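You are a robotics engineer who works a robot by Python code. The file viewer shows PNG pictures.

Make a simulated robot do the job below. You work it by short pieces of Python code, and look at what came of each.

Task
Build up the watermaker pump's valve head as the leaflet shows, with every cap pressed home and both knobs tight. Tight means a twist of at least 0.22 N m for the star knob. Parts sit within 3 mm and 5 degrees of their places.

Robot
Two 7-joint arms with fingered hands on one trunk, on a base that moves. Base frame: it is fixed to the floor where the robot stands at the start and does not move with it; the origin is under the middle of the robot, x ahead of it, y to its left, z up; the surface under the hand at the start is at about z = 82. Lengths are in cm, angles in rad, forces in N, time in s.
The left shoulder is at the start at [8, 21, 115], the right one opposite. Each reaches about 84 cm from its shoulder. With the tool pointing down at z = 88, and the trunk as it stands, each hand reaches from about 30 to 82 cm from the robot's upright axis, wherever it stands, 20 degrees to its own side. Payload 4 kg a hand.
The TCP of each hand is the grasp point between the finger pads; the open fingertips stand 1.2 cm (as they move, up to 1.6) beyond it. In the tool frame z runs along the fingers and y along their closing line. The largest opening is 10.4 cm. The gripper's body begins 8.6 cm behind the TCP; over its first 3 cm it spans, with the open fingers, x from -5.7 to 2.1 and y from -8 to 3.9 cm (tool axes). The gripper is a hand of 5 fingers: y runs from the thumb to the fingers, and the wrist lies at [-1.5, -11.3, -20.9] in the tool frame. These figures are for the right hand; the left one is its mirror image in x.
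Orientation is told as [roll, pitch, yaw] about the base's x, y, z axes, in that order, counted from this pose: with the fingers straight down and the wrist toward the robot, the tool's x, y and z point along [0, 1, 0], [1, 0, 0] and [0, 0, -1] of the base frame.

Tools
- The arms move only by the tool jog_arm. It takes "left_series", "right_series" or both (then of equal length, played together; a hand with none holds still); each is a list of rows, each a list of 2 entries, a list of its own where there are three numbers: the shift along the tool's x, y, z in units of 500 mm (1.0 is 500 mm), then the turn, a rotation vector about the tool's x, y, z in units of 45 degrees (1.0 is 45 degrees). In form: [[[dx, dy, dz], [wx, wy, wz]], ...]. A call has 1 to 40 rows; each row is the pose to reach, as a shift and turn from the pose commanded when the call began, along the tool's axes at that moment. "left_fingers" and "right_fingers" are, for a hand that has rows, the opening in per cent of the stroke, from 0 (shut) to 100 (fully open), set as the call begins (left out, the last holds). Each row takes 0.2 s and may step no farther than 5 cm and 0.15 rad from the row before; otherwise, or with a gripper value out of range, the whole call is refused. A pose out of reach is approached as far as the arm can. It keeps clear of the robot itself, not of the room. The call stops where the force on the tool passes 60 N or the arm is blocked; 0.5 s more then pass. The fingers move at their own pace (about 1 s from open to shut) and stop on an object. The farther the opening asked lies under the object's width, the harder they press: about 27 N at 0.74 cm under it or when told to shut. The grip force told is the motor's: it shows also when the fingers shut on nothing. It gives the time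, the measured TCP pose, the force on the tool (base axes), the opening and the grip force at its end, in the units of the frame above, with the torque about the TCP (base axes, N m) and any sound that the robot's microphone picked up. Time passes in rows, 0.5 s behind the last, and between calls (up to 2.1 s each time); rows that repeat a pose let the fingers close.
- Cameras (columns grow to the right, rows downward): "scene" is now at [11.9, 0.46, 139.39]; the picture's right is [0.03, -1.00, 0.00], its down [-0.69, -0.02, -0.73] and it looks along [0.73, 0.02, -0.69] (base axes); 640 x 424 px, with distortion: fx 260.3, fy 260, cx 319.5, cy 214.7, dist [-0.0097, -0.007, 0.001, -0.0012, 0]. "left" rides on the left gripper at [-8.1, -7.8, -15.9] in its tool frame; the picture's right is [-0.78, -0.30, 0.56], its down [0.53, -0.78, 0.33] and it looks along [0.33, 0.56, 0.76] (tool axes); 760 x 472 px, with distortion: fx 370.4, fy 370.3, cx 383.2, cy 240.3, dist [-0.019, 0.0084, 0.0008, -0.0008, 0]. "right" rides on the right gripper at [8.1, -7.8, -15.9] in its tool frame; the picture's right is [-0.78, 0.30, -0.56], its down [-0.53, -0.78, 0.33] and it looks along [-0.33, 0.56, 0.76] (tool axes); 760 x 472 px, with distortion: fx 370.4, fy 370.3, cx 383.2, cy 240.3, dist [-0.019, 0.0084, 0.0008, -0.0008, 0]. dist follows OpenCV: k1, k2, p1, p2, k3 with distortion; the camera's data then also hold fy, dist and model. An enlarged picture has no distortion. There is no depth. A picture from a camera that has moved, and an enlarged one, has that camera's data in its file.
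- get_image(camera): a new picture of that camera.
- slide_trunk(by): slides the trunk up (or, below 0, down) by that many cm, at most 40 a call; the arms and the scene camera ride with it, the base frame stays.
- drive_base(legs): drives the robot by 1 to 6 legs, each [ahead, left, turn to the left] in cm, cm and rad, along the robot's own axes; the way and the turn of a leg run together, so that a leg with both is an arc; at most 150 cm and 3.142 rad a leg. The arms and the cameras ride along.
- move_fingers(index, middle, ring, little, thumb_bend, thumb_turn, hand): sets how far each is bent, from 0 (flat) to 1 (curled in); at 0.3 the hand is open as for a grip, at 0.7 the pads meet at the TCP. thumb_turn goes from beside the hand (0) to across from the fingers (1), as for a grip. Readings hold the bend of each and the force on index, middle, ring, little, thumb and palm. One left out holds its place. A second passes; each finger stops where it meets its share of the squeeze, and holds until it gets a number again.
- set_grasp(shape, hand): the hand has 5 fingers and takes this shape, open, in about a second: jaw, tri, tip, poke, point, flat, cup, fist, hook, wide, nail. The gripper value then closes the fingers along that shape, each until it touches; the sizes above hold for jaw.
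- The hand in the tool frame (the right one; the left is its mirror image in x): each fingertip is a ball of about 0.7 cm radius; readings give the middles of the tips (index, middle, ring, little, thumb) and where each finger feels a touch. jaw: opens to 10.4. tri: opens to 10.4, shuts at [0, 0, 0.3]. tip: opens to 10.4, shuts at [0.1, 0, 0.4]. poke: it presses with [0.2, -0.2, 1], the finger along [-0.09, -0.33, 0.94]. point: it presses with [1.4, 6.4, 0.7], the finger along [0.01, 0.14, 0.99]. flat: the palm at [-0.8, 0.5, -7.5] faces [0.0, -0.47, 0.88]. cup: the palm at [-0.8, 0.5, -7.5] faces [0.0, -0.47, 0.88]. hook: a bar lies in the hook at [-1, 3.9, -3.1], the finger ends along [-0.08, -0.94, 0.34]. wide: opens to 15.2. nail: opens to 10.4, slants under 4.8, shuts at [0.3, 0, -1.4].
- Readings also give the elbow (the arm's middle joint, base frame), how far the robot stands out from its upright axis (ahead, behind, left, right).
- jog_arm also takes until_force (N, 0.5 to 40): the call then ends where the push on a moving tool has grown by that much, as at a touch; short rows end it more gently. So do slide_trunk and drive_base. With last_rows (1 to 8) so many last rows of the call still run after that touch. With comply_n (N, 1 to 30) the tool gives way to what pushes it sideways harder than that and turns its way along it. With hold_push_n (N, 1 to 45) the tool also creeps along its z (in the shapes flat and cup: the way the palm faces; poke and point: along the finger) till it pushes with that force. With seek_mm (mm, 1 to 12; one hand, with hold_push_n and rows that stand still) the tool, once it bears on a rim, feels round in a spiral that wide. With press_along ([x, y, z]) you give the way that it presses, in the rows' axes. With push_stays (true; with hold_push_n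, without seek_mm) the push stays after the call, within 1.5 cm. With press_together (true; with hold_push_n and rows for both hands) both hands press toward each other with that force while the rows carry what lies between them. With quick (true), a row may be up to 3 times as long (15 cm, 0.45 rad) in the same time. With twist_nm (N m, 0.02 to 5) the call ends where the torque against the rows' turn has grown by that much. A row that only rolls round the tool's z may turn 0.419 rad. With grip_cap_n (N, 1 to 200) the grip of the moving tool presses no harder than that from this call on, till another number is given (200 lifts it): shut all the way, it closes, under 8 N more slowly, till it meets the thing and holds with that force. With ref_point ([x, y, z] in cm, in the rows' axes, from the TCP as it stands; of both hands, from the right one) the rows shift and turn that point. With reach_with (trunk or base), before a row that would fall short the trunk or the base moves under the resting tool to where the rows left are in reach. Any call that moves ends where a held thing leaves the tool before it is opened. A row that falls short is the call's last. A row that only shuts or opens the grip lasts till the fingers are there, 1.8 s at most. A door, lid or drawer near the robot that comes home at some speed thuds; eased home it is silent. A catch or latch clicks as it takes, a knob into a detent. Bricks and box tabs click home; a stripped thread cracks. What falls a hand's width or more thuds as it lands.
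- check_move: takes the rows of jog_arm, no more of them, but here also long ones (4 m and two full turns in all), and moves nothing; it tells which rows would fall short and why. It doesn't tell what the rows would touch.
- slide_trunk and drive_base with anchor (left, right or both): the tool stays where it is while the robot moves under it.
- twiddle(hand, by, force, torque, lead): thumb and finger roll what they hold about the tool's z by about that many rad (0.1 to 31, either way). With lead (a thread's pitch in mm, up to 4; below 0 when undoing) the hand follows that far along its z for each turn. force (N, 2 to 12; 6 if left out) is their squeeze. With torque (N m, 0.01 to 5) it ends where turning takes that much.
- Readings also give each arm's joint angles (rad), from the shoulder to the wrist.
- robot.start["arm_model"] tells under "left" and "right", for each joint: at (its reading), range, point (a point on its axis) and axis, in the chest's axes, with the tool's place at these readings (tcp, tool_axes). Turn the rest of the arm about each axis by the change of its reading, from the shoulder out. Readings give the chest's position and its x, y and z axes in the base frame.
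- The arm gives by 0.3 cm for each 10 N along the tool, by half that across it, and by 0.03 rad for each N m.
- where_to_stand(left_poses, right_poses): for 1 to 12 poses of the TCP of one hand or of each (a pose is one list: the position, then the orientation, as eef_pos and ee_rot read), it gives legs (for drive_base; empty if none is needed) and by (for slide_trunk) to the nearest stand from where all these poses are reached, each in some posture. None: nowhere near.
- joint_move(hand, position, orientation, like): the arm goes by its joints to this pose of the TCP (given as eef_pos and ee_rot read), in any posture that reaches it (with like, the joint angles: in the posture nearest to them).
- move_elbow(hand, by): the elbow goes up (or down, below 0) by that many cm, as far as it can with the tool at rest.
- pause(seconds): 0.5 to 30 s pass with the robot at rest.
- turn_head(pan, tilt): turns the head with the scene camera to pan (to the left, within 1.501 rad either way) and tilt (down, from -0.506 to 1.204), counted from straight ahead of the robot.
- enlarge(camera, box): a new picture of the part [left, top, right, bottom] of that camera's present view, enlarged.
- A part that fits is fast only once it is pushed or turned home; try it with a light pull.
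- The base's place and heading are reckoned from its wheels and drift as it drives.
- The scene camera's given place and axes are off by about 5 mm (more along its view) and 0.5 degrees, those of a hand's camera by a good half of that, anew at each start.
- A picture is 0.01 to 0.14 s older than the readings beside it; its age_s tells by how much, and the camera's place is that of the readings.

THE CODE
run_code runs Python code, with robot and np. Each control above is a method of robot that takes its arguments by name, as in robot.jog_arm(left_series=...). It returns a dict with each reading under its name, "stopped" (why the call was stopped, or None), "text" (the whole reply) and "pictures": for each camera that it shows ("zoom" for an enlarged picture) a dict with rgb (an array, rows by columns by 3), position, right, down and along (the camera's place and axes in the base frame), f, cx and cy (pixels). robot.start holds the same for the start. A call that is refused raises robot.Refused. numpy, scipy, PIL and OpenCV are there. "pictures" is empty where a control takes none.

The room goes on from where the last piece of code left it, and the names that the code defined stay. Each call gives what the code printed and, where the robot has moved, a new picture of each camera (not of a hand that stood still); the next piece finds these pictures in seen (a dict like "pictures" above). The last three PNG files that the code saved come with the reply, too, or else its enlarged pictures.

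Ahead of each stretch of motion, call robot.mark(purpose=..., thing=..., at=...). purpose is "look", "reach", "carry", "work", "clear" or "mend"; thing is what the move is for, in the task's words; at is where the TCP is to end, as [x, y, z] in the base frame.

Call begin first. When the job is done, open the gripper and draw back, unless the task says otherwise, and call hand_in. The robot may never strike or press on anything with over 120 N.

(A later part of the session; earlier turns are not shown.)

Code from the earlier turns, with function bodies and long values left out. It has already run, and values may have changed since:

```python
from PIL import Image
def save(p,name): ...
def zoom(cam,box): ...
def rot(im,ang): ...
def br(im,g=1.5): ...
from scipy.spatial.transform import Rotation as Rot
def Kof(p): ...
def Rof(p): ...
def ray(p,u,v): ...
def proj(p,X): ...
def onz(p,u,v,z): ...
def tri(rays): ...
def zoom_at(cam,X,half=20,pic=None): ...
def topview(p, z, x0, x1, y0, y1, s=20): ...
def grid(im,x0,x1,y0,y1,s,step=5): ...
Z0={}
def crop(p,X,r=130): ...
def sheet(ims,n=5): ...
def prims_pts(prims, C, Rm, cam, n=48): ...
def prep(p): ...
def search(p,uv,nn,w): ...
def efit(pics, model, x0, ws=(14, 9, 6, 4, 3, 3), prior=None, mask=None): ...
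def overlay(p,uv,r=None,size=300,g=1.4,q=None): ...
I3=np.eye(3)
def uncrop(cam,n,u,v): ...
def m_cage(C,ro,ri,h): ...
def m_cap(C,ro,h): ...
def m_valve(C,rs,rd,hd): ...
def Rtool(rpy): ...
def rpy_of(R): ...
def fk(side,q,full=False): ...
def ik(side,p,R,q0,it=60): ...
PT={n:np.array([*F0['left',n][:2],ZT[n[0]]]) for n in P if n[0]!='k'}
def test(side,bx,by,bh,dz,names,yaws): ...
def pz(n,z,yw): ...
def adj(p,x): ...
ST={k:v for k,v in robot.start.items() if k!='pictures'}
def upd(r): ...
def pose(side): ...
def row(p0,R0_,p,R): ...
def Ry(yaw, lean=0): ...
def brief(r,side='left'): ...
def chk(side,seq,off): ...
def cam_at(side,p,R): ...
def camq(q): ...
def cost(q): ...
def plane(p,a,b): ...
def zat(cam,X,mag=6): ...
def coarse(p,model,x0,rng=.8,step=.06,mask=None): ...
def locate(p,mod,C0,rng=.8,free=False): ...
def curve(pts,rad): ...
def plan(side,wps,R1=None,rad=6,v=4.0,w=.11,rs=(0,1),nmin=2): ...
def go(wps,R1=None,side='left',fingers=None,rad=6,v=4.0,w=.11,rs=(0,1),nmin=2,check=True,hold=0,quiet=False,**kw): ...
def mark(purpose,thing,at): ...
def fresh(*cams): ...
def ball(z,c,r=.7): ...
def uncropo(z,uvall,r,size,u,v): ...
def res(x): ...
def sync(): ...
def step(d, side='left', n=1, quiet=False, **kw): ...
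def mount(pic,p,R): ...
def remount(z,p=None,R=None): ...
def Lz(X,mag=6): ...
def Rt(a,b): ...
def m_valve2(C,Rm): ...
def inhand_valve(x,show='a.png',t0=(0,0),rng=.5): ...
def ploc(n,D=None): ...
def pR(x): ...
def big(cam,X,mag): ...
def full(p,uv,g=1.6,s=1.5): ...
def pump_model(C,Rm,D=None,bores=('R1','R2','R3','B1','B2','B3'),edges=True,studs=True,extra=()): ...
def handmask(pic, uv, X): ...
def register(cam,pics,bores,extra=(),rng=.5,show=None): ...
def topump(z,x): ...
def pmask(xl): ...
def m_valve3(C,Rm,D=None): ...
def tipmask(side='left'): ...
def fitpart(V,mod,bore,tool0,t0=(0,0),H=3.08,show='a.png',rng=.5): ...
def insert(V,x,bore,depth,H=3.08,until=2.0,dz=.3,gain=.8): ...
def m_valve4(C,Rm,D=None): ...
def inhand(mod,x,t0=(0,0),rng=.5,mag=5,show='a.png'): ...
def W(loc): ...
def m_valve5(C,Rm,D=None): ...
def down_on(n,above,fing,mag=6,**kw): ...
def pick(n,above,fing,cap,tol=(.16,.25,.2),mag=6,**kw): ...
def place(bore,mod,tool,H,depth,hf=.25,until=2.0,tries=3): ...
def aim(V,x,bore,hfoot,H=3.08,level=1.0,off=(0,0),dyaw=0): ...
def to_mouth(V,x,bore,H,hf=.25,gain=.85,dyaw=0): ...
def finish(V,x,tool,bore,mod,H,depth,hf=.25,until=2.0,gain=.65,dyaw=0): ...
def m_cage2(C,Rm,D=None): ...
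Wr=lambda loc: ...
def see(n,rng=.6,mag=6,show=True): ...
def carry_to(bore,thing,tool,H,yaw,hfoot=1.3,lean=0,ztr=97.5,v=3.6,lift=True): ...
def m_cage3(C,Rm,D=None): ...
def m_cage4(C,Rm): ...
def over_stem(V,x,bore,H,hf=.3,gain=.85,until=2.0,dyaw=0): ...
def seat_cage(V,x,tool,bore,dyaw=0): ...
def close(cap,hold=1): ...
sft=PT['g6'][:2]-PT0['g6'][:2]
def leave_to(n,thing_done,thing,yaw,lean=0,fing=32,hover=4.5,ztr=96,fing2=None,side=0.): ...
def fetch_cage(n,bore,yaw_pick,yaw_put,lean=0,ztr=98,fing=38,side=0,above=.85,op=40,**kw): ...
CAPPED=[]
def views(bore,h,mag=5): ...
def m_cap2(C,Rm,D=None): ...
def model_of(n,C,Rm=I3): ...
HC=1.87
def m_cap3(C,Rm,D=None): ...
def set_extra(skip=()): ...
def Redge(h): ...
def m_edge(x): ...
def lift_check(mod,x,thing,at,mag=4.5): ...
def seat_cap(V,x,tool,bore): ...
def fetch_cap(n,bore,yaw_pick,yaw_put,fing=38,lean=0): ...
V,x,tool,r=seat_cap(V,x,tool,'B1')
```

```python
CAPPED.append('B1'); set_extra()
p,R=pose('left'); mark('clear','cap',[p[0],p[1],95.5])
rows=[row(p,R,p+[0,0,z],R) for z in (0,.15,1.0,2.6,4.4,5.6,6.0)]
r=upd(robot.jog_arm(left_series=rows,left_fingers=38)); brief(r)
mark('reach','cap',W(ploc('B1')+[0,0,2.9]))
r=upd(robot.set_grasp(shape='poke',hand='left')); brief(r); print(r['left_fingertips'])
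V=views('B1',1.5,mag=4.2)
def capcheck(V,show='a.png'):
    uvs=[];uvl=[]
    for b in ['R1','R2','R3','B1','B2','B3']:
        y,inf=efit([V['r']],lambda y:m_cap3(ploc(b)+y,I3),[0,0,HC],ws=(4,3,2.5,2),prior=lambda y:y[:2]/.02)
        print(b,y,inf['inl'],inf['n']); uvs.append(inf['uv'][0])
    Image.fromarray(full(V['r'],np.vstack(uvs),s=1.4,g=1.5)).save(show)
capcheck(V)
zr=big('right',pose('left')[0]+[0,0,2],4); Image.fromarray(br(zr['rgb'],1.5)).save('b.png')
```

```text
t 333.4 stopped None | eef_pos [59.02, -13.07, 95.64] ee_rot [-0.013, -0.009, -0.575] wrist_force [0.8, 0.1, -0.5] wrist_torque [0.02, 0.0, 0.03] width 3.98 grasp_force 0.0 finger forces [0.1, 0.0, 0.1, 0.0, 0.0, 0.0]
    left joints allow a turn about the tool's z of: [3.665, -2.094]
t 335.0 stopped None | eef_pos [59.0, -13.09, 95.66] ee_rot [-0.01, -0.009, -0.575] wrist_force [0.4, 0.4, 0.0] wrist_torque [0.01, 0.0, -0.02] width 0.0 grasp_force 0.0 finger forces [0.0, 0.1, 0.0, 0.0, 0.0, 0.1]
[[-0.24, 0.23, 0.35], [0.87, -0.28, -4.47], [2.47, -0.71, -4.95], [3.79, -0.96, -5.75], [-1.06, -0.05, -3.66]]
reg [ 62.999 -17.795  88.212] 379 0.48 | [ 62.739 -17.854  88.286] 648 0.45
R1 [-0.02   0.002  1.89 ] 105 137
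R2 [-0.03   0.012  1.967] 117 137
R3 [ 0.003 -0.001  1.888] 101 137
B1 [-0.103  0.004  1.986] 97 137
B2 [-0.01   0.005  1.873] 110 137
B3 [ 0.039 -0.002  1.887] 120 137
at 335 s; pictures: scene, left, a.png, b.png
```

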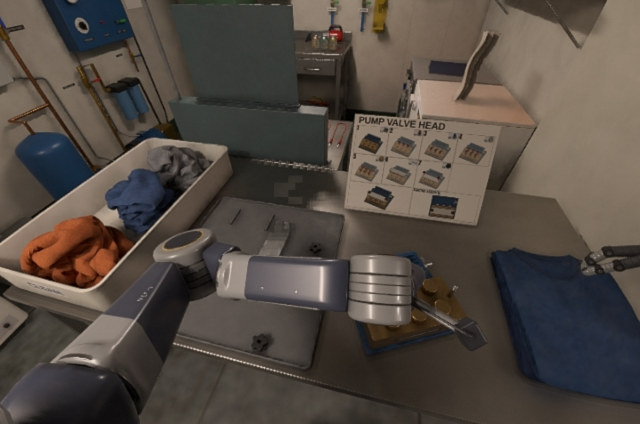

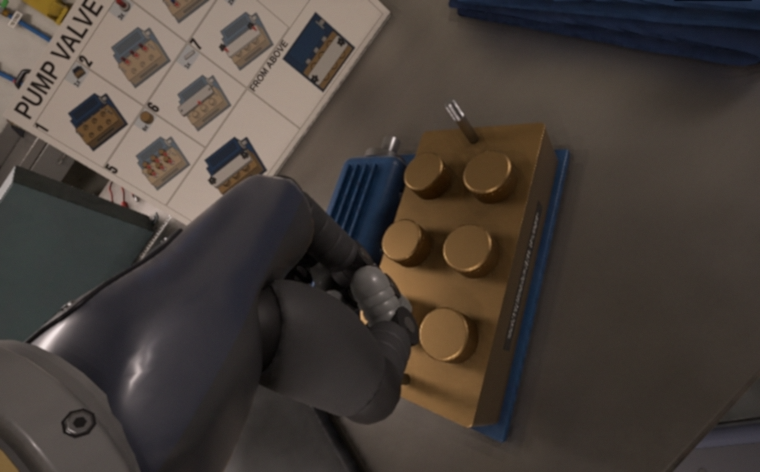

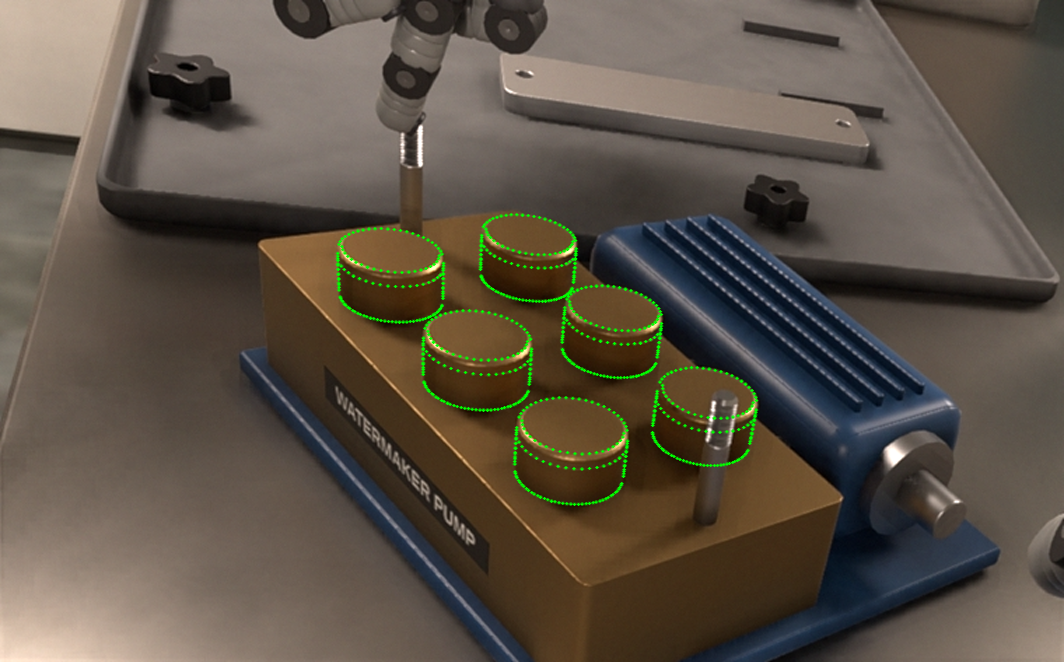

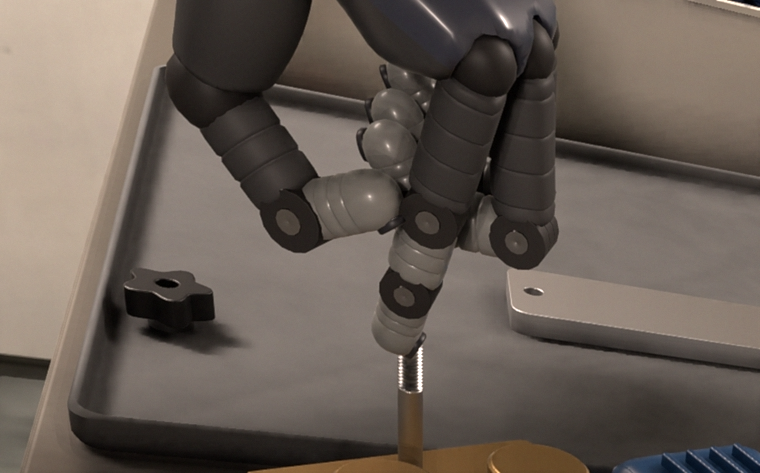

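```python
RP=Ry(-25)@Rot.from_euler('x',-13,degrees=True).as_matrix(); print(RP@np.array([.09,-.33,.94]))
FT=np.array([-.24,.15,.35])
def over_cap(b,h,R=RP): return W(ploc(b)+[0,0,HC+.62+h])-R@FT
mark('work','cap',over_cap('B1',0))
r=go([over_cap('B1',2.5),over_cap('B1',.5)],RP,v=2,rad=2,rs=(0,.8))
def press(b,F=20,depth=1.9,hold=0):
    p,R=pose('left'); tg=over_cap(b,0,R); lat=(tg-p)*[1,1,0]
    h=p[2]-tg[2]; zs=[h*.6,h+.1]+list(h+.1+np.arange(1,9)*.2)
    r=upd(robot.jog_arm(left_series=[row(p,R,p+lat-[0,0,z],R) for z in zs],until_force=F)); brief(r); print(r['left_fingertips'][0],r.get('left_touch'),'sank',tg[2]-pose('left')[0][2])
    return r
r=press('B1')
print(r['text'])
fresh('right'); zr=big('right',Wr(ploc('B1')+[0,0,2.5]),6); Image.fromarray(br(zr['rgb'],1.5)).save('b.png')
```

```text
[-0.062  0.128 -0.99 ]
t 336.6 stopped None | eef_pos [58.78, -13.14, 91.62] ee_rot [-0.002, -0.226, -0.434] wrist_force [-0.2, 0.8, 0.8] wrist_torque [0.0, -0.01, 0.03] width 0.0 grasp_force 0.0 finger forces [0.0, 0.0, 0.1, 0.1, 0.0, 0.1]
    left joints allow a turn about the tool's z of: [1.222, -0.524]
t 338.9 stopped stopped in row 9 (left hand): the force on the tool changed by as much as was asked; the commanded pose now lies on the row's line, as far along as the tool got | eef_pos [58.95, -13.08, 91.04] ee_rot [-0.011, -0.233, -0.434] wrist_force [0.5, -0.8, 2.4] wrist_torque [0.0, -0.04, 0.01] width 0.0 grasp_force 0.0 finger forces [2.3, 0.0, 0.0, 0.1, 0.0, 0.0]
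    left joints allow a turn about the tool's z of: [1.222, -0.524] / heard: snap / stopped in row 9 (left hand): the force on the tool changed by as much as was asked; the commanded pose now lies on the row's line, as far along as the tool got
[-0.2, 0.21, 0.41] [[-0.5, 0.48, 1.15], None, None, None, None] sank 0.10912170488198569
t: 338.9
left_eef_pos: [58.95, -13.08, 91.04]
left_ee_rot: [-0.011, -0.233, -0.434]
left_wrist_force: [0.5, -0.8, 2.4]
left_wrist_torque: [0.0, -0.04, 0.01]
left_width: 0.0
left_grasp_force: 0.0
left_shape: poke
left_bend: [0.7, 0.93, 0.95, 0.96, 1.0, 1.0]
left_finger forces: [2.3, 0.0, 0.0, 0.1, 0.0, 0.0]
left_fingertips: [[-0.2, 0.21, 0.41], [0.85, -0.42, -4.74], [2.45, -0.71, -5.43], [3.71, -0.88, -6.2], [-0.59, -0.32, -4.05]]
left_touch: [[-0.5, 0.48, 1.15], -, -, -, -]
left_joint angles: [-0.042, 1.084, -1.623, 1.923, 0.216, -1.585, 1.447]
left_elbow: [57.29, 22.53, 104.42]
right_eef_pos: [59.29, -50.43, 100.93]
right_ee_rot: [0.416, -0.312, 0.797]
right_wrist_force: [1.0, 0.0, 0.7]
right_wrist_torque: [0.0, -0.02, 0.03]
right_width: 10.36
right_grasp_force: 0.0
right_shape: jaw
right_bend: [0.3, 0.3, 0.3, 0.3, 0.3, 0.97]
right_finger forces: [0.1, 0.1, 0.0, 0.1, 0.1, 0.0]
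right_fingertips: [[0.54, 5.81, 0.25], [-1.05, 5.89, 0.41], [-2.93, 5.86, 0.03], [-4.31, 5.76, -1.92], [-0.04, -5.9, 0.16]]
right_joint angles: [1.503, 1.353, -1.194, 0.81, 2.19, -1.932, -1.197]
right_elbow: [31.53, -49.62, 111.31]
left joints allow a turn about the tool's z of: [1.222, -0.524]
trunk travel left (down, up): [-55.9, 28.1]
robot x, y, heading: [22.6, -0.1, 0.008]
stands out: [44.1, 27.0, 27.9, 75.3]
chest position: [23.04, -0.05, 118.32]
chest axes: [[1.0, 0.0098, -0.0019], [-0.0098, 1.0, 0.002], [0.002, -0.002, 1.0]]
head pan, tilt: [0.035, 0.752]
heard: snap
stopped in row 9 (left hand): the force on the tool changed by as much as was asked; the commanded pose now lies on the row's line, as far along as the tool got
at 339 s; pictures: scene, left, b.png
```

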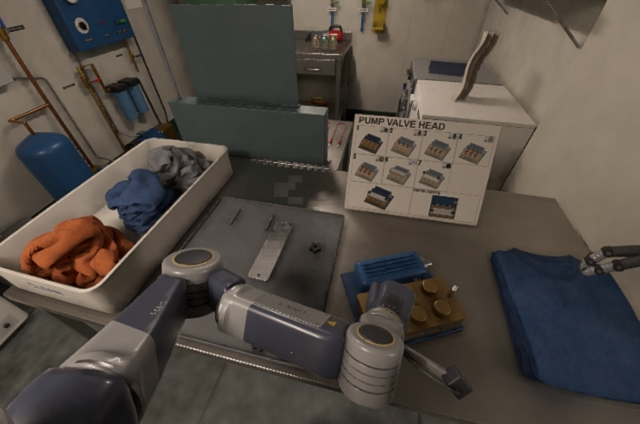

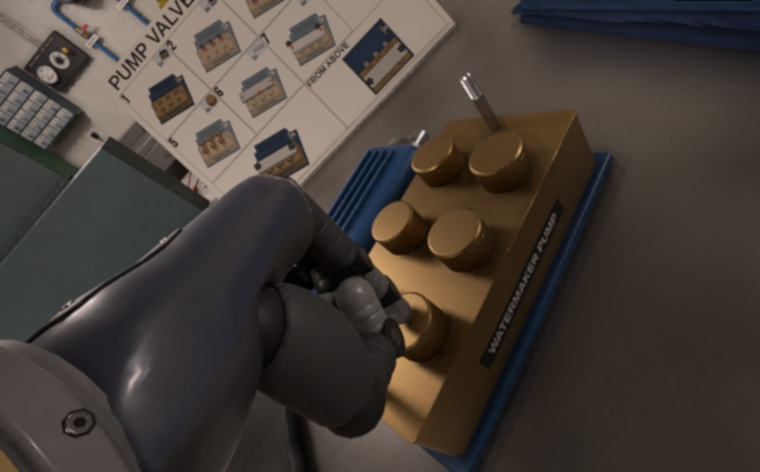

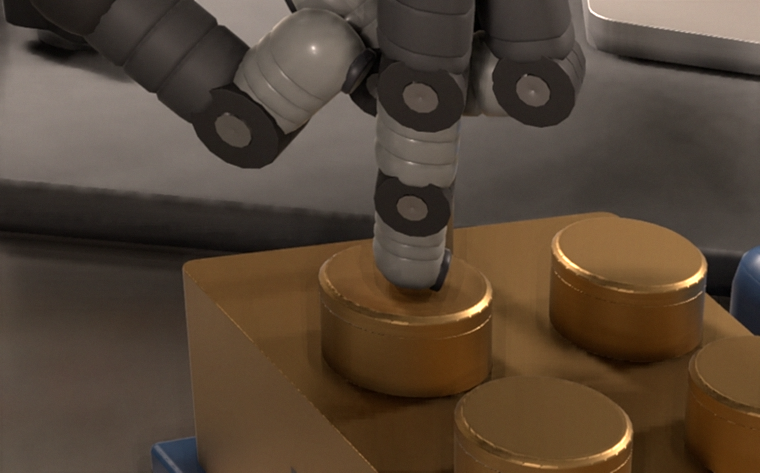

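```python
def press_next(b,R1=RP,F=20):
    p,R=pose('left'); mark('work','cap',over_cap(b,0,R1)); tg=over_cap(b,.55,R1)
    rows=plan('left',[p+[0,0,1.5],[tg[0],tg[1],p[2]+1.5],tg],R1,rad=1.2,v=2.0)
    r=upd(robot.jog_arm(left_series=rows)); assert not r['stopped'],r['stopped']
    p,R=pose('left'); zs=[.3,.55]+list(.55+np.arange(1,9)*.22)
    r=upd(robot.jog_arm(left_series=[row(p,R,p-[0,0,z],R) for z in zs],until_force=F))
    heard=[l for l in r['text'].split('\n') if l.startswith('heard')]
    print(b,heard,r['stopped'] and r['stopped'][:30],r['left_eef_pos'],r['left_wrist_force'],r.get('left_touch'))
    return bool(heard)
SN={'B1':True}
for b in ['B2','B3','R3','R2','R1']:
    SN[b]=press_next(b,RP if b!='R1' else Ry(-12)@Rot.from_euler('x',-10,degrees=True).as_matrix())
    if not SN[b]: break
print(SN)
fresh('right'); zr=big('right',Wr([0,0,1]),3.2); Image.fromarray(br(zr['rgb'],1.5)).save('b.png')
```

```text
B2 ['heard: snap'] stopped in row 9 (left hand):  [60.11, -18.39, 91.11] [0.7, 1.2, 3.7] [[-0.49, 0.25, 1.09], None, None, None, None]
B3 ['heard: snap'] stopped in row 9 (left hand):  [61.83, -23.55, 91.11] [0.1, -1.4, 1.9] [[-0.47, 0.1, 1.04], None, None, None, None]
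R3 ['heard: snap'] stopped in row 9 (left hand):  [66.79, -22.44, 91.08] [0.1, 0.7, 2.0] [[-0.51, 0.46, 1.14], None, None, None, None]
R2 ['heard: snap'] stopped in row 9 (left hand):  [65.28, -17.04, 91.02] [0.0, 0.3, 1.1] [[-0.45, 0.29, 1.05], None, None, None, None]
R1 ['heard: snap'] stopped in row 9 (left hand):  [63.69, -11.53, 91.11] [0.3, -0.6, 2.0] [[-0.45, 0.35, 1.07], None, None, None, None]
{'B1': True, 'B2': True, 'B3': True, 'R3': True, 'R2': True, 'R1': True}
at 358 s; pictures: scene, left, b.png
```

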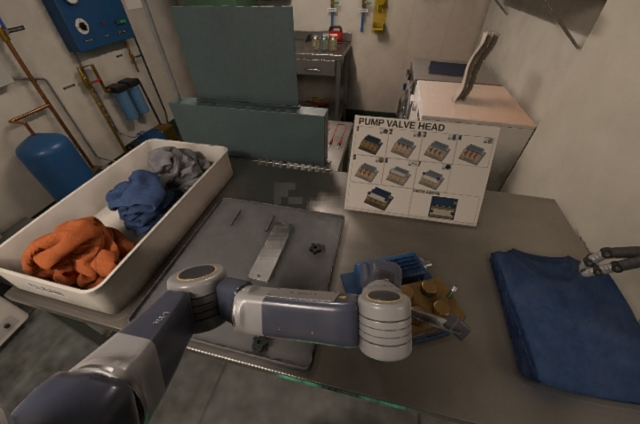

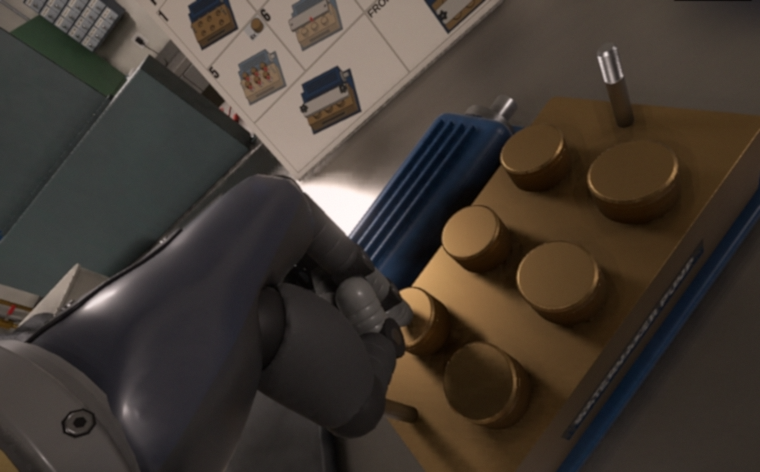

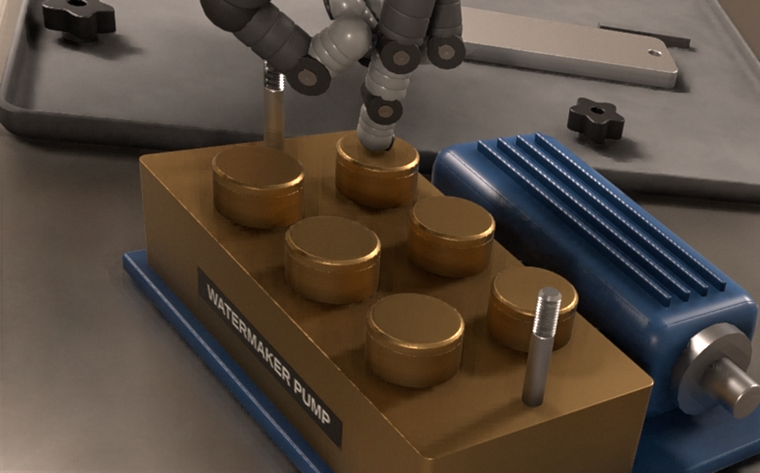

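```python
LD=dict(hl=10.45,hw=2.75,t=1.15,s=9.41,rh=.48)
def m_plate(C,Rm,D=None,cam=None,ends=(1,-1)):
    # plate frame: x across, y along, z up, origin on the top face
    D=D or LD; hl,hw,t=D['hl'],D['hw'],D['t']
    pr=[('l',(hw,-hl+.9,-.04),(hw,hl-.9,-.04),40),('l',(-hw,-hl+.9,-.04),(-hw,hl-.9,-.04),40)]+[('l',(-hw+.9,e*hl,-.04),(hw-.9,e*hl,-.04),14) for e in ends]
    out=[(pr,C,Rm)]+[([('c',0,D['rh'],'all')],np.array(C)+Rm@[0,e*D['s'],0],Rm) for e in ends]
    return out
def Rp(x): return Rt(x[4],x[5])@Rot.from_euler('z',x[3]).as_matrix()
pA=Z0['left','plate']; h1=onz(pA,398,394,83.7);h2=onz(pA,290,79,83.7); print(h1,h2,np.linalg.norm(h1-h2))
ks=list(LD); d0=np.array([LD[k] for k in ks]); yw=np.arctan2(*(h2-h1)[[1,0]])-np.pi/2
xA,inf=efit([pA],lambda x:m_plate([x[0],x[1],83.6],Rp([0,0,0,x[2],0,0]),dict(zip(ks,x[3:]))),[*((h1+h2)/2)[:2],yw,*d0],ws=(8,6,4,3,2),prior=lambda x:(x[3:]-d0)/.3)
print(xA[:2],np.degrees(xA[2]),dict(zip(ks,xA[3:].round(3).tolist())),inf['inl'],inf['n'])
Image.fromarray(full(pA,inf['uv'][0],s=1.3)).save('a.png')
PLC=np.array([xA[0]+sft[0],xA[1]+sft[1],83.72]); PLYAW=xA[2]
zr=big('right',PLC+[-6,0,0],6); Image.fromarray(br(zr['rgb'],1.5)).save('b.png'); ZPL=zr
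zs=big('scene',PLC,4); Image.fromarray(br(zs['rgb'],1.5)).save('c.png')
```

```text
[72.404 18.066 83.7  ] [90.884 14.194 83.7  ] 18.8808073532243
[81.662 16.169] -101.90156741860487 {'hl': 10.609, 'hw': 2.89, 't': 1.15, 's': 9.411, 'rh': 0.476} 191 204
at 358 s; pictures: a.png, b.png, c.png
```

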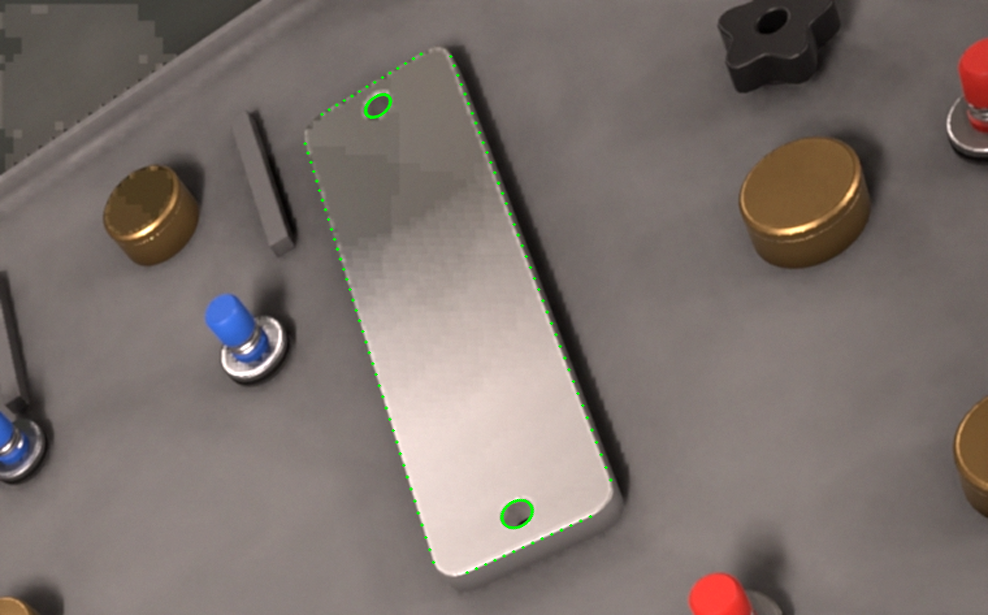

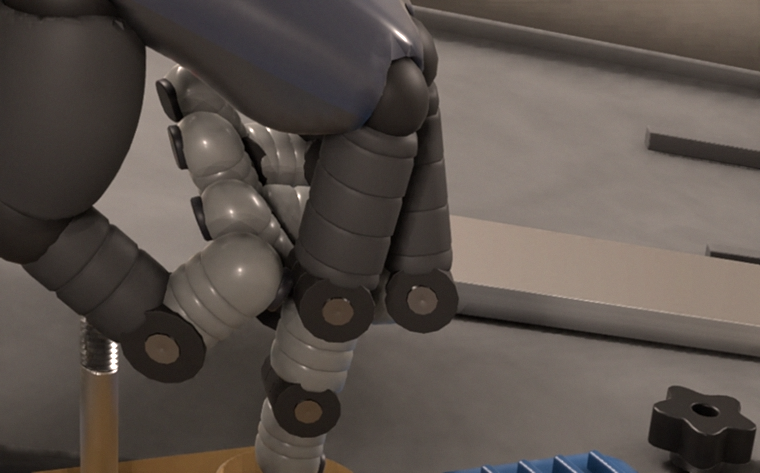

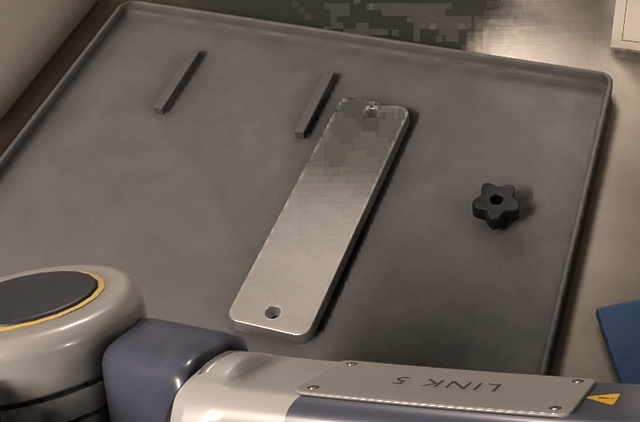

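```python
import inspect
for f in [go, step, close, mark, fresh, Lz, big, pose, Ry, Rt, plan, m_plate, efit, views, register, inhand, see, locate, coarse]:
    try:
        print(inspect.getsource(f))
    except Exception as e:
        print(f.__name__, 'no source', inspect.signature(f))
print(PLC, PLYAW, LD if 'LD' in globals() else None)
print(PT)
print(pose('left'))
```

```text
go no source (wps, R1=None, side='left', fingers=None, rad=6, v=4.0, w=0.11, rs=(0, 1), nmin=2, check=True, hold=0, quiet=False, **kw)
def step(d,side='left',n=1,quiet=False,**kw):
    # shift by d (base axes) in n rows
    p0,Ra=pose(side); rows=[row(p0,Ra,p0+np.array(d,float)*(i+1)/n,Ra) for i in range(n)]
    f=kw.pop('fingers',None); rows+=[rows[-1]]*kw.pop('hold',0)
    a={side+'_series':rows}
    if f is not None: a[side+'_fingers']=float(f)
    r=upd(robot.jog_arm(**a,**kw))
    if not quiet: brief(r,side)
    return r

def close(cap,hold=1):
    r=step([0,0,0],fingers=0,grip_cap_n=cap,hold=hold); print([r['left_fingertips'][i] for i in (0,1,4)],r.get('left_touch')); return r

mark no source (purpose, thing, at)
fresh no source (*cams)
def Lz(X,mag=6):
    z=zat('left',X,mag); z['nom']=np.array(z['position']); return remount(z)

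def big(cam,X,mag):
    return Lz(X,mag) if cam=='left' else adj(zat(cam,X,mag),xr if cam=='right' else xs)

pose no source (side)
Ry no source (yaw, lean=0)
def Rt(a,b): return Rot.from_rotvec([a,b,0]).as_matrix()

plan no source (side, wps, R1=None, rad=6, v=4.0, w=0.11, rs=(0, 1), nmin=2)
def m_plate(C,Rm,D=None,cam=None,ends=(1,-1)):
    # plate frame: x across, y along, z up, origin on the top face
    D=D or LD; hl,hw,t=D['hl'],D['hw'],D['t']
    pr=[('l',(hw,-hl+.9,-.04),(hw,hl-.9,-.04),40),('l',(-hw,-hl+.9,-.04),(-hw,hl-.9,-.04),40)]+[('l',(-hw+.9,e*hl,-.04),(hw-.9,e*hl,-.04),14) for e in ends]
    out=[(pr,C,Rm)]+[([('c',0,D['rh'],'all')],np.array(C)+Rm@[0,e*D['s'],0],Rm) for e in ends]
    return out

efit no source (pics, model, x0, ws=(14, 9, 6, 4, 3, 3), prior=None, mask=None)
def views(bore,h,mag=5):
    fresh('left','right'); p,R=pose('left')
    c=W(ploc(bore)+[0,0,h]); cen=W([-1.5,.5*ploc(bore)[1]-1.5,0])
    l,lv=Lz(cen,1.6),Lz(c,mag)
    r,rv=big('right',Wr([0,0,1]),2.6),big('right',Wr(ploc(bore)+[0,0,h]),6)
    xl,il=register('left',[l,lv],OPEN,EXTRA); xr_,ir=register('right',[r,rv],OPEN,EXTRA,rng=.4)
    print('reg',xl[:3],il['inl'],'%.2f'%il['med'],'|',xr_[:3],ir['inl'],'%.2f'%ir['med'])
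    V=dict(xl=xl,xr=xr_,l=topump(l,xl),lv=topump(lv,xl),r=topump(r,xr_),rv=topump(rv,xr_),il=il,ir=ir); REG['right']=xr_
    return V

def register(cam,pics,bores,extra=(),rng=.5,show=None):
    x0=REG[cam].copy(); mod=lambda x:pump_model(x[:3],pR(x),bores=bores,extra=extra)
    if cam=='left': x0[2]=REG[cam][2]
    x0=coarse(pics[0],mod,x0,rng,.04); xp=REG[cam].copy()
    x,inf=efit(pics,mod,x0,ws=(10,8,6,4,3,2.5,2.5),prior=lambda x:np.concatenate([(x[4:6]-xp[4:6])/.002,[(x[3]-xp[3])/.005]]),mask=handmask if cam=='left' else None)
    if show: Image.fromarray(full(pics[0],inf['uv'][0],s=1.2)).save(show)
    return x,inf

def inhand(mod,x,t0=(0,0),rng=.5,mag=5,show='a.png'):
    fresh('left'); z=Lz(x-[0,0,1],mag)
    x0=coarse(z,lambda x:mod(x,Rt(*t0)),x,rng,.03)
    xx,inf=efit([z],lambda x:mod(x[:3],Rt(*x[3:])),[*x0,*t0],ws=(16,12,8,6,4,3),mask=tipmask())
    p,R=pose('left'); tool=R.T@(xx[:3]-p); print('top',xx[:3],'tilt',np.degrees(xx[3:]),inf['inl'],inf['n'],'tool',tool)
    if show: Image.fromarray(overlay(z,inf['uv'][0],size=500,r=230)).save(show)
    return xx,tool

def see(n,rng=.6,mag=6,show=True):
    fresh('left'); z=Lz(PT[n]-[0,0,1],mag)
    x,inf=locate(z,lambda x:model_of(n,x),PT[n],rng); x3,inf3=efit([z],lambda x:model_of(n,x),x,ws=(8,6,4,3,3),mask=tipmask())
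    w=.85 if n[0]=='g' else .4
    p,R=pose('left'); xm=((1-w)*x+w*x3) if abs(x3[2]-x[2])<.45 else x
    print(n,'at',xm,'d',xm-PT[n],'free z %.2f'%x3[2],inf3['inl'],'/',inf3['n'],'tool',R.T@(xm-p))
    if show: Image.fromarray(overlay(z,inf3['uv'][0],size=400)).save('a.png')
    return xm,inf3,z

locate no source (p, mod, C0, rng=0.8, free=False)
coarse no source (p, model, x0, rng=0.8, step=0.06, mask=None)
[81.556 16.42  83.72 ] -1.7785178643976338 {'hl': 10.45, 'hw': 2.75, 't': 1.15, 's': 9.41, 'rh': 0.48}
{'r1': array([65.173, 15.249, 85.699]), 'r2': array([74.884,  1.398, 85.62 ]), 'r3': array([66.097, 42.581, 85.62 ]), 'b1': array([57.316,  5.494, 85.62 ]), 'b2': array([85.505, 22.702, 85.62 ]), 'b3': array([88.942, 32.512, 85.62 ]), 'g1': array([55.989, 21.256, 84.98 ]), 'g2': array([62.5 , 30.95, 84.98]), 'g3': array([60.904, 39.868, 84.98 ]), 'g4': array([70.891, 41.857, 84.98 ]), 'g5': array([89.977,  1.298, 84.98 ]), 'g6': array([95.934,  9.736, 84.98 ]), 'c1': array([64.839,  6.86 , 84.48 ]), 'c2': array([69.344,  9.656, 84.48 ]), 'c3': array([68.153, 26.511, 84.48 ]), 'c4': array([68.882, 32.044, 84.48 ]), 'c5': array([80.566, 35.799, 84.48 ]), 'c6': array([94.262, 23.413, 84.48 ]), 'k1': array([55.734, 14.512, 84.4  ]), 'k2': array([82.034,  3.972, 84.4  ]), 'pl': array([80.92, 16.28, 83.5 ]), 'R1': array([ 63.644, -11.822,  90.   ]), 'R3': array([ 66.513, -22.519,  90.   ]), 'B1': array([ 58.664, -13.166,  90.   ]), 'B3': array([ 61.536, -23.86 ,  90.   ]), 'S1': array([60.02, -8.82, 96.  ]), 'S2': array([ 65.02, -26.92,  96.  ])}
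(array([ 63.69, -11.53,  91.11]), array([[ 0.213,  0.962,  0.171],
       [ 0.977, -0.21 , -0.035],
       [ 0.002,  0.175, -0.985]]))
at 358 s; pictures: none, as the robot has not moved
```

```python
fresh('left','right','scene')
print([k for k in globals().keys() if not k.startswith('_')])
Image.fromarray(robot.get_image(camera='scene')['pictures']['scene']['rgb']).resize((1280,848),Image.LANCZOS).save('a.png')
Image.fromarray(robot.get_image(camera='left')['pictures']['left']['rgb']).save('b.png')
Image.fromarray(robot.get_image(camera='right')['pictures']['right']['rgb']).save('c.png')
print(ST)
```

```text
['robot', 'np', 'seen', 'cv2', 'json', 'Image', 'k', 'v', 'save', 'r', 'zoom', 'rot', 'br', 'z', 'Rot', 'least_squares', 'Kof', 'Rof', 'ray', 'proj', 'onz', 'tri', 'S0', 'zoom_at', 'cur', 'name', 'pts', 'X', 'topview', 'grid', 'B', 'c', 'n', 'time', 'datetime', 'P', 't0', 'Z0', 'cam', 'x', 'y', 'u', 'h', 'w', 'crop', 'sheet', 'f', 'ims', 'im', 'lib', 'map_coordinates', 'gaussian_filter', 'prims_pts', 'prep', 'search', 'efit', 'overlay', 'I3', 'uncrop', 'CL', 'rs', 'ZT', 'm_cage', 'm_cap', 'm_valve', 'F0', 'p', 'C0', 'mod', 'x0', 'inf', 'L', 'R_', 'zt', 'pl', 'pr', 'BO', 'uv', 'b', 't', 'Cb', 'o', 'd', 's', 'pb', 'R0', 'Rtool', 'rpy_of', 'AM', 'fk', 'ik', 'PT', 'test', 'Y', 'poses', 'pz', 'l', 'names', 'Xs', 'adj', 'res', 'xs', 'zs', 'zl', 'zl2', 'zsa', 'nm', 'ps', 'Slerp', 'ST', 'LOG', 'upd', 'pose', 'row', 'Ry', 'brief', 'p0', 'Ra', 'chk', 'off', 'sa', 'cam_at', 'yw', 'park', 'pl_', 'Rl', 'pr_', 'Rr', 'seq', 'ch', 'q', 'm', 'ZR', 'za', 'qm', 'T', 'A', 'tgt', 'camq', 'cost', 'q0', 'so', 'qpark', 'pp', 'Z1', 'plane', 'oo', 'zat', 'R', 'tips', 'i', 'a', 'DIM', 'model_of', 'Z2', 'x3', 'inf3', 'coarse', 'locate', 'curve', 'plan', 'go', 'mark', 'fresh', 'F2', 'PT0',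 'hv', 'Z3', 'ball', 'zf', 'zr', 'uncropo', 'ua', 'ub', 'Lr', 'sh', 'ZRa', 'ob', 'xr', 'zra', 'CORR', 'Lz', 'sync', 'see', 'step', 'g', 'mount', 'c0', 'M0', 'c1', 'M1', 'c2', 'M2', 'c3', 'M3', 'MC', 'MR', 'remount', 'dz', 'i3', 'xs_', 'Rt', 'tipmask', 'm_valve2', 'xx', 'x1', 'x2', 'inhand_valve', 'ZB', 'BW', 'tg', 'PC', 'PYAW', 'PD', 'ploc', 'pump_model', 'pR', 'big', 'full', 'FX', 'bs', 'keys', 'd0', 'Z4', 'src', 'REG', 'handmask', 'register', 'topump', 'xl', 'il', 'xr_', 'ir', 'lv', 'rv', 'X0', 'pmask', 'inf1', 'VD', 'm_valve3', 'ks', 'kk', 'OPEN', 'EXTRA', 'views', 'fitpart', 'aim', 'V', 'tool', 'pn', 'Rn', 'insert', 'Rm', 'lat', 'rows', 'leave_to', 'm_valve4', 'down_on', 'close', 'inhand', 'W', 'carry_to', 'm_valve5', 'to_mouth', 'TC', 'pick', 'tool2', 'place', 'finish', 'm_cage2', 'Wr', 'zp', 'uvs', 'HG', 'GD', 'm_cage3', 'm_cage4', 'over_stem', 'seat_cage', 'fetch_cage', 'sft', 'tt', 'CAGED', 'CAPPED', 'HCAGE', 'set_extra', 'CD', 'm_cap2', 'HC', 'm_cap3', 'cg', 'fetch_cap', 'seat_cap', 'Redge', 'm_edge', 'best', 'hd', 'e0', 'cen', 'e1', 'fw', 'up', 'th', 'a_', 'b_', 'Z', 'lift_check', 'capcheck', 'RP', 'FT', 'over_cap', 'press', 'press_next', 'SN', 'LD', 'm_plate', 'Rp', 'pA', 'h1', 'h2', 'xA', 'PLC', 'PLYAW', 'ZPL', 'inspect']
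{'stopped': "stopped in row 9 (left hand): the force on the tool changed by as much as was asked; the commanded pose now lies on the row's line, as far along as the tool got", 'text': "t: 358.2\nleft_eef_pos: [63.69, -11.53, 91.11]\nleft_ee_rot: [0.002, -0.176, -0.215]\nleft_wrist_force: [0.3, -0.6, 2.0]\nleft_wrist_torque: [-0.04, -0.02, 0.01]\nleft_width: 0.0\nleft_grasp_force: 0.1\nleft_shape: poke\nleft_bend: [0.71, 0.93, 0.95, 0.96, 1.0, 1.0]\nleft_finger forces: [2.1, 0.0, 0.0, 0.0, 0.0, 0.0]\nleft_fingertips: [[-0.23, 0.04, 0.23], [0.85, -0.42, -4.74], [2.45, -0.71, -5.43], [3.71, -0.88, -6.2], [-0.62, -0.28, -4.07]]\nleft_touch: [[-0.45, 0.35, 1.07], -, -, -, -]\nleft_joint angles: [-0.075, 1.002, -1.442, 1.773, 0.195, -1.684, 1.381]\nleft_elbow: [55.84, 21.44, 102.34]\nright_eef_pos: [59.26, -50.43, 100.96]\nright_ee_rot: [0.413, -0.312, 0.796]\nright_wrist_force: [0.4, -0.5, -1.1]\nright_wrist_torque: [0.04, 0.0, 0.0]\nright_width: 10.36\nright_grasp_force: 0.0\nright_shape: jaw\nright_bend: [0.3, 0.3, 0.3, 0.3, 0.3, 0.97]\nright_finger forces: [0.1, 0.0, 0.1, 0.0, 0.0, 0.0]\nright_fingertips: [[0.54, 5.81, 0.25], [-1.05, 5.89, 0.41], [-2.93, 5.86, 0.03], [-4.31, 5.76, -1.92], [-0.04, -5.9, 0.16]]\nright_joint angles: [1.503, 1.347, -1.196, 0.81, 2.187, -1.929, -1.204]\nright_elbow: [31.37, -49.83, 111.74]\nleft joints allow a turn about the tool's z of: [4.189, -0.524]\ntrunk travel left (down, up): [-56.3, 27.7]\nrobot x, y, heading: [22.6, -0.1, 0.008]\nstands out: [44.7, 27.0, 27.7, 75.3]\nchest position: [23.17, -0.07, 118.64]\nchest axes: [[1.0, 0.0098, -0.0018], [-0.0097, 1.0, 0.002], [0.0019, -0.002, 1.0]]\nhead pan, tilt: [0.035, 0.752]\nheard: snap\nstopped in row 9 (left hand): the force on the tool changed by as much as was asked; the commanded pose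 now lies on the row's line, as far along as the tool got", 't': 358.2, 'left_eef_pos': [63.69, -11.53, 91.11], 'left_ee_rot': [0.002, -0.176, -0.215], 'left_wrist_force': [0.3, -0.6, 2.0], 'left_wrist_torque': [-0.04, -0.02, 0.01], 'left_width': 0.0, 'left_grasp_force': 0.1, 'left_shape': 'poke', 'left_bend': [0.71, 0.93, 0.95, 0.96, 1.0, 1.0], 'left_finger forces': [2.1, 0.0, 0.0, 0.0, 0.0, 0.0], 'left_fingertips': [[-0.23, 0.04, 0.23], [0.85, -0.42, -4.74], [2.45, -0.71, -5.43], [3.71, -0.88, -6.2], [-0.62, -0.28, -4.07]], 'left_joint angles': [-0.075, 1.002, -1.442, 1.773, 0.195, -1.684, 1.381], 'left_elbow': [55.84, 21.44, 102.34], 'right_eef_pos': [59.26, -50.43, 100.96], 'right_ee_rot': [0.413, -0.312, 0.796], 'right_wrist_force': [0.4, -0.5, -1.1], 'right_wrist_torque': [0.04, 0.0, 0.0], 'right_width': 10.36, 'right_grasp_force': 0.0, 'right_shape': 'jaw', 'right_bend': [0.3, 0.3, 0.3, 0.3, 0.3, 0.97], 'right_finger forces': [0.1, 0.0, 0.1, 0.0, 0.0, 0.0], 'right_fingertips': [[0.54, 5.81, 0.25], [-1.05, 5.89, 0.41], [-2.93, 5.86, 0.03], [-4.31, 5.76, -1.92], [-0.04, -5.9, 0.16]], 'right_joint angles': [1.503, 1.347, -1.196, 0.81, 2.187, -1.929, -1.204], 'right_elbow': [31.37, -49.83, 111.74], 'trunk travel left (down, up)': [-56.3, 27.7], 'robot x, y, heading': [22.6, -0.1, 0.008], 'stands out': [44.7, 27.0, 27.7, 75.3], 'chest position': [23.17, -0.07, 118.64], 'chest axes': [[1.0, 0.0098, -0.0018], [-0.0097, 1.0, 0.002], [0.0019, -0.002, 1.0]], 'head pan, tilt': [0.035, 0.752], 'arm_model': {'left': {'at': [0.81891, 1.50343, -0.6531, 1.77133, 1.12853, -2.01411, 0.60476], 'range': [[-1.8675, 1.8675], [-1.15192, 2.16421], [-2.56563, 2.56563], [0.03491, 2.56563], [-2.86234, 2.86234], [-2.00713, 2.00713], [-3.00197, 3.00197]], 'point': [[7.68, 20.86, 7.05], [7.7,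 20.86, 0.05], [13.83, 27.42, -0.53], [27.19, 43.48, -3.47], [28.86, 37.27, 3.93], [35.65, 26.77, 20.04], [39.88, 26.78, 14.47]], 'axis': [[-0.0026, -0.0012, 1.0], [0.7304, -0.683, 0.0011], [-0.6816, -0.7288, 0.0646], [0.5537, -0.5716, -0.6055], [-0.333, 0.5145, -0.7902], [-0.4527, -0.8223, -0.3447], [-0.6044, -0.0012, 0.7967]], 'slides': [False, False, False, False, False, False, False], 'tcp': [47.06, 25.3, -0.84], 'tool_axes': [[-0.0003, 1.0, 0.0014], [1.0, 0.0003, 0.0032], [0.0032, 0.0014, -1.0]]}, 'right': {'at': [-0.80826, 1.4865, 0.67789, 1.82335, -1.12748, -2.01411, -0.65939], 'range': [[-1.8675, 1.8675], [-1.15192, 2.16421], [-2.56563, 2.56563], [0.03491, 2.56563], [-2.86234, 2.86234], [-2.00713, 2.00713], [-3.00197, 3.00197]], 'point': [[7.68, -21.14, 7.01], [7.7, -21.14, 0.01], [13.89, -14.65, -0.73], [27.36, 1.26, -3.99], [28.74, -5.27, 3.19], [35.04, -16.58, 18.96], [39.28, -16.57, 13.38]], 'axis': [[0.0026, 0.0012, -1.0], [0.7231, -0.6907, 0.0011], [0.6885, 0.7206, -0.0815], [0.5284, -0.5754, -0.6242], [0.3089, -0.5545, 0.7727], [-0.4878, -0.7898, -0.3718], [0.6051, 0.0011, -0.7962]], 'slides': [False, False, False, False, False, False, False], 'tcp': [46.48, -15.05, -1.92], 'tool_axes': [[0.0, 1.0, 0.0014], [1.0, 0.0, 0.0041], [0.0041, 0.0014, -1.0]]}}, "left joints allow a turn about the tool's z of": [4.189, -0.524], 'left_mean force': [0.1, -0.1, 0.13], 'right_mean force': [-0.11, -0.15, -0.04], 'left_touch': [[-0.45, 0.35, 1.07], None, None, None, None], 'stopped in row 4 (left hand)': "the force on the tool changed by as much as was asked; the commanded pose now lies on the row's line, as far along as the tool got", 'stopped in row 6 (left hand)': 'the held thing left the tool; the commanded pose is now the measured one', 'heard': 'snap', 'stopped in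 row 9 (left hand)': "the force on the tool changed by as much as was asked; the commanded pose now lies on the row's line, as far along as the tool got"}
at 358 s; pictures: a.png, b.png, c.png
```

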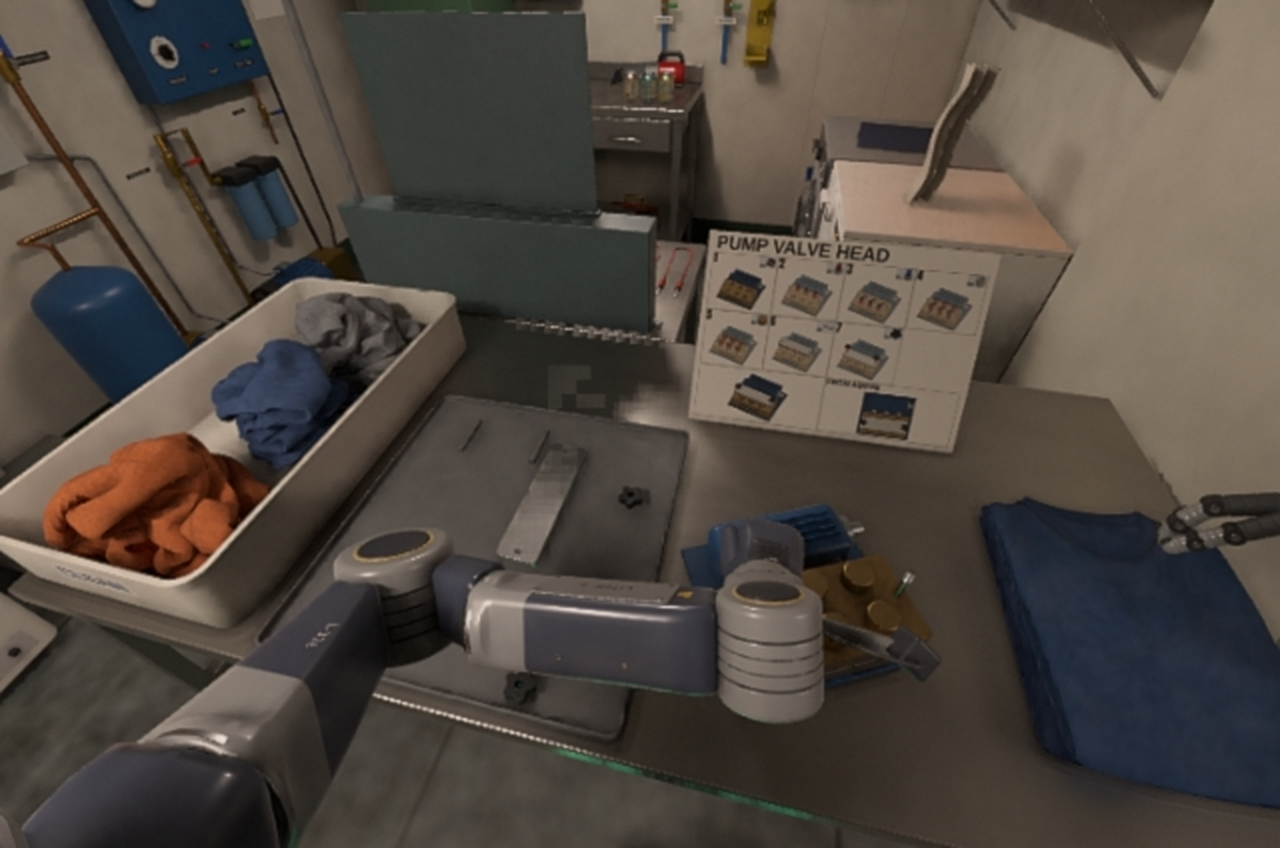

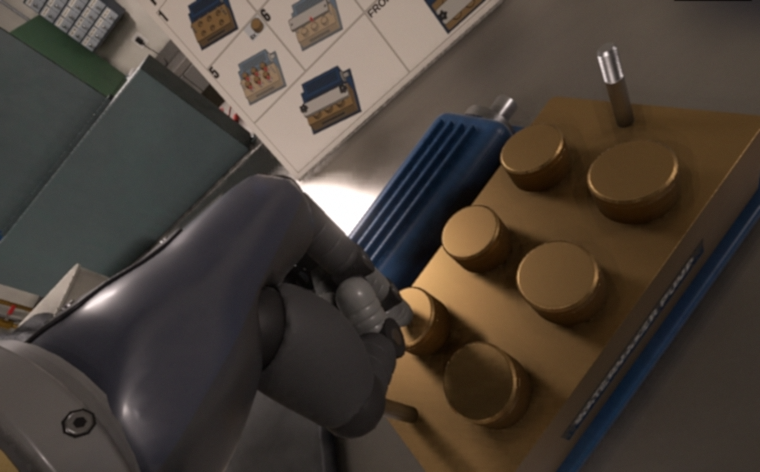

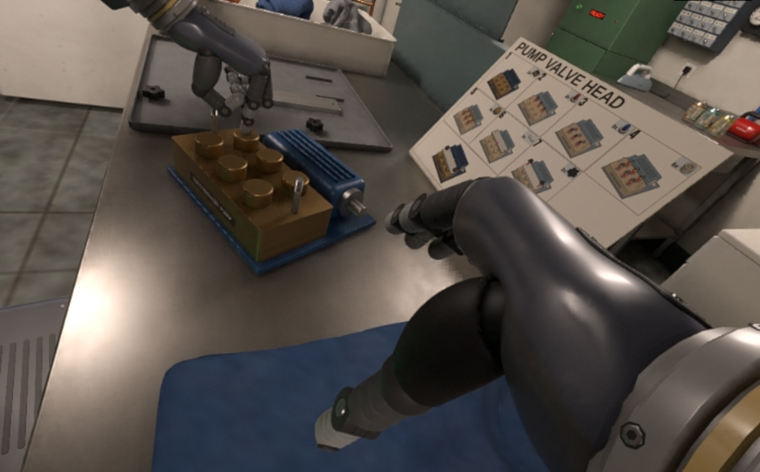

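```python
z=robot.enlarge(camera='left',box=[230,0,400,140])['pictures']['zoom']['rgb']; Image.fromarray(z).save('a.png')
z=robot.enlarge(camera='scene',box=[345,150,500,230])['pictures']['zoom']['rgb']; Image.fromarray(z).save('b.png')
z=robot.enlarge(camera='scene',box=[235,205,335,290])['pictures']['zoom']['rgb']; Image.fromarray(z).save('c.png')
```

```text
at 358 s; pictures: a.png, b.png, c.png
```

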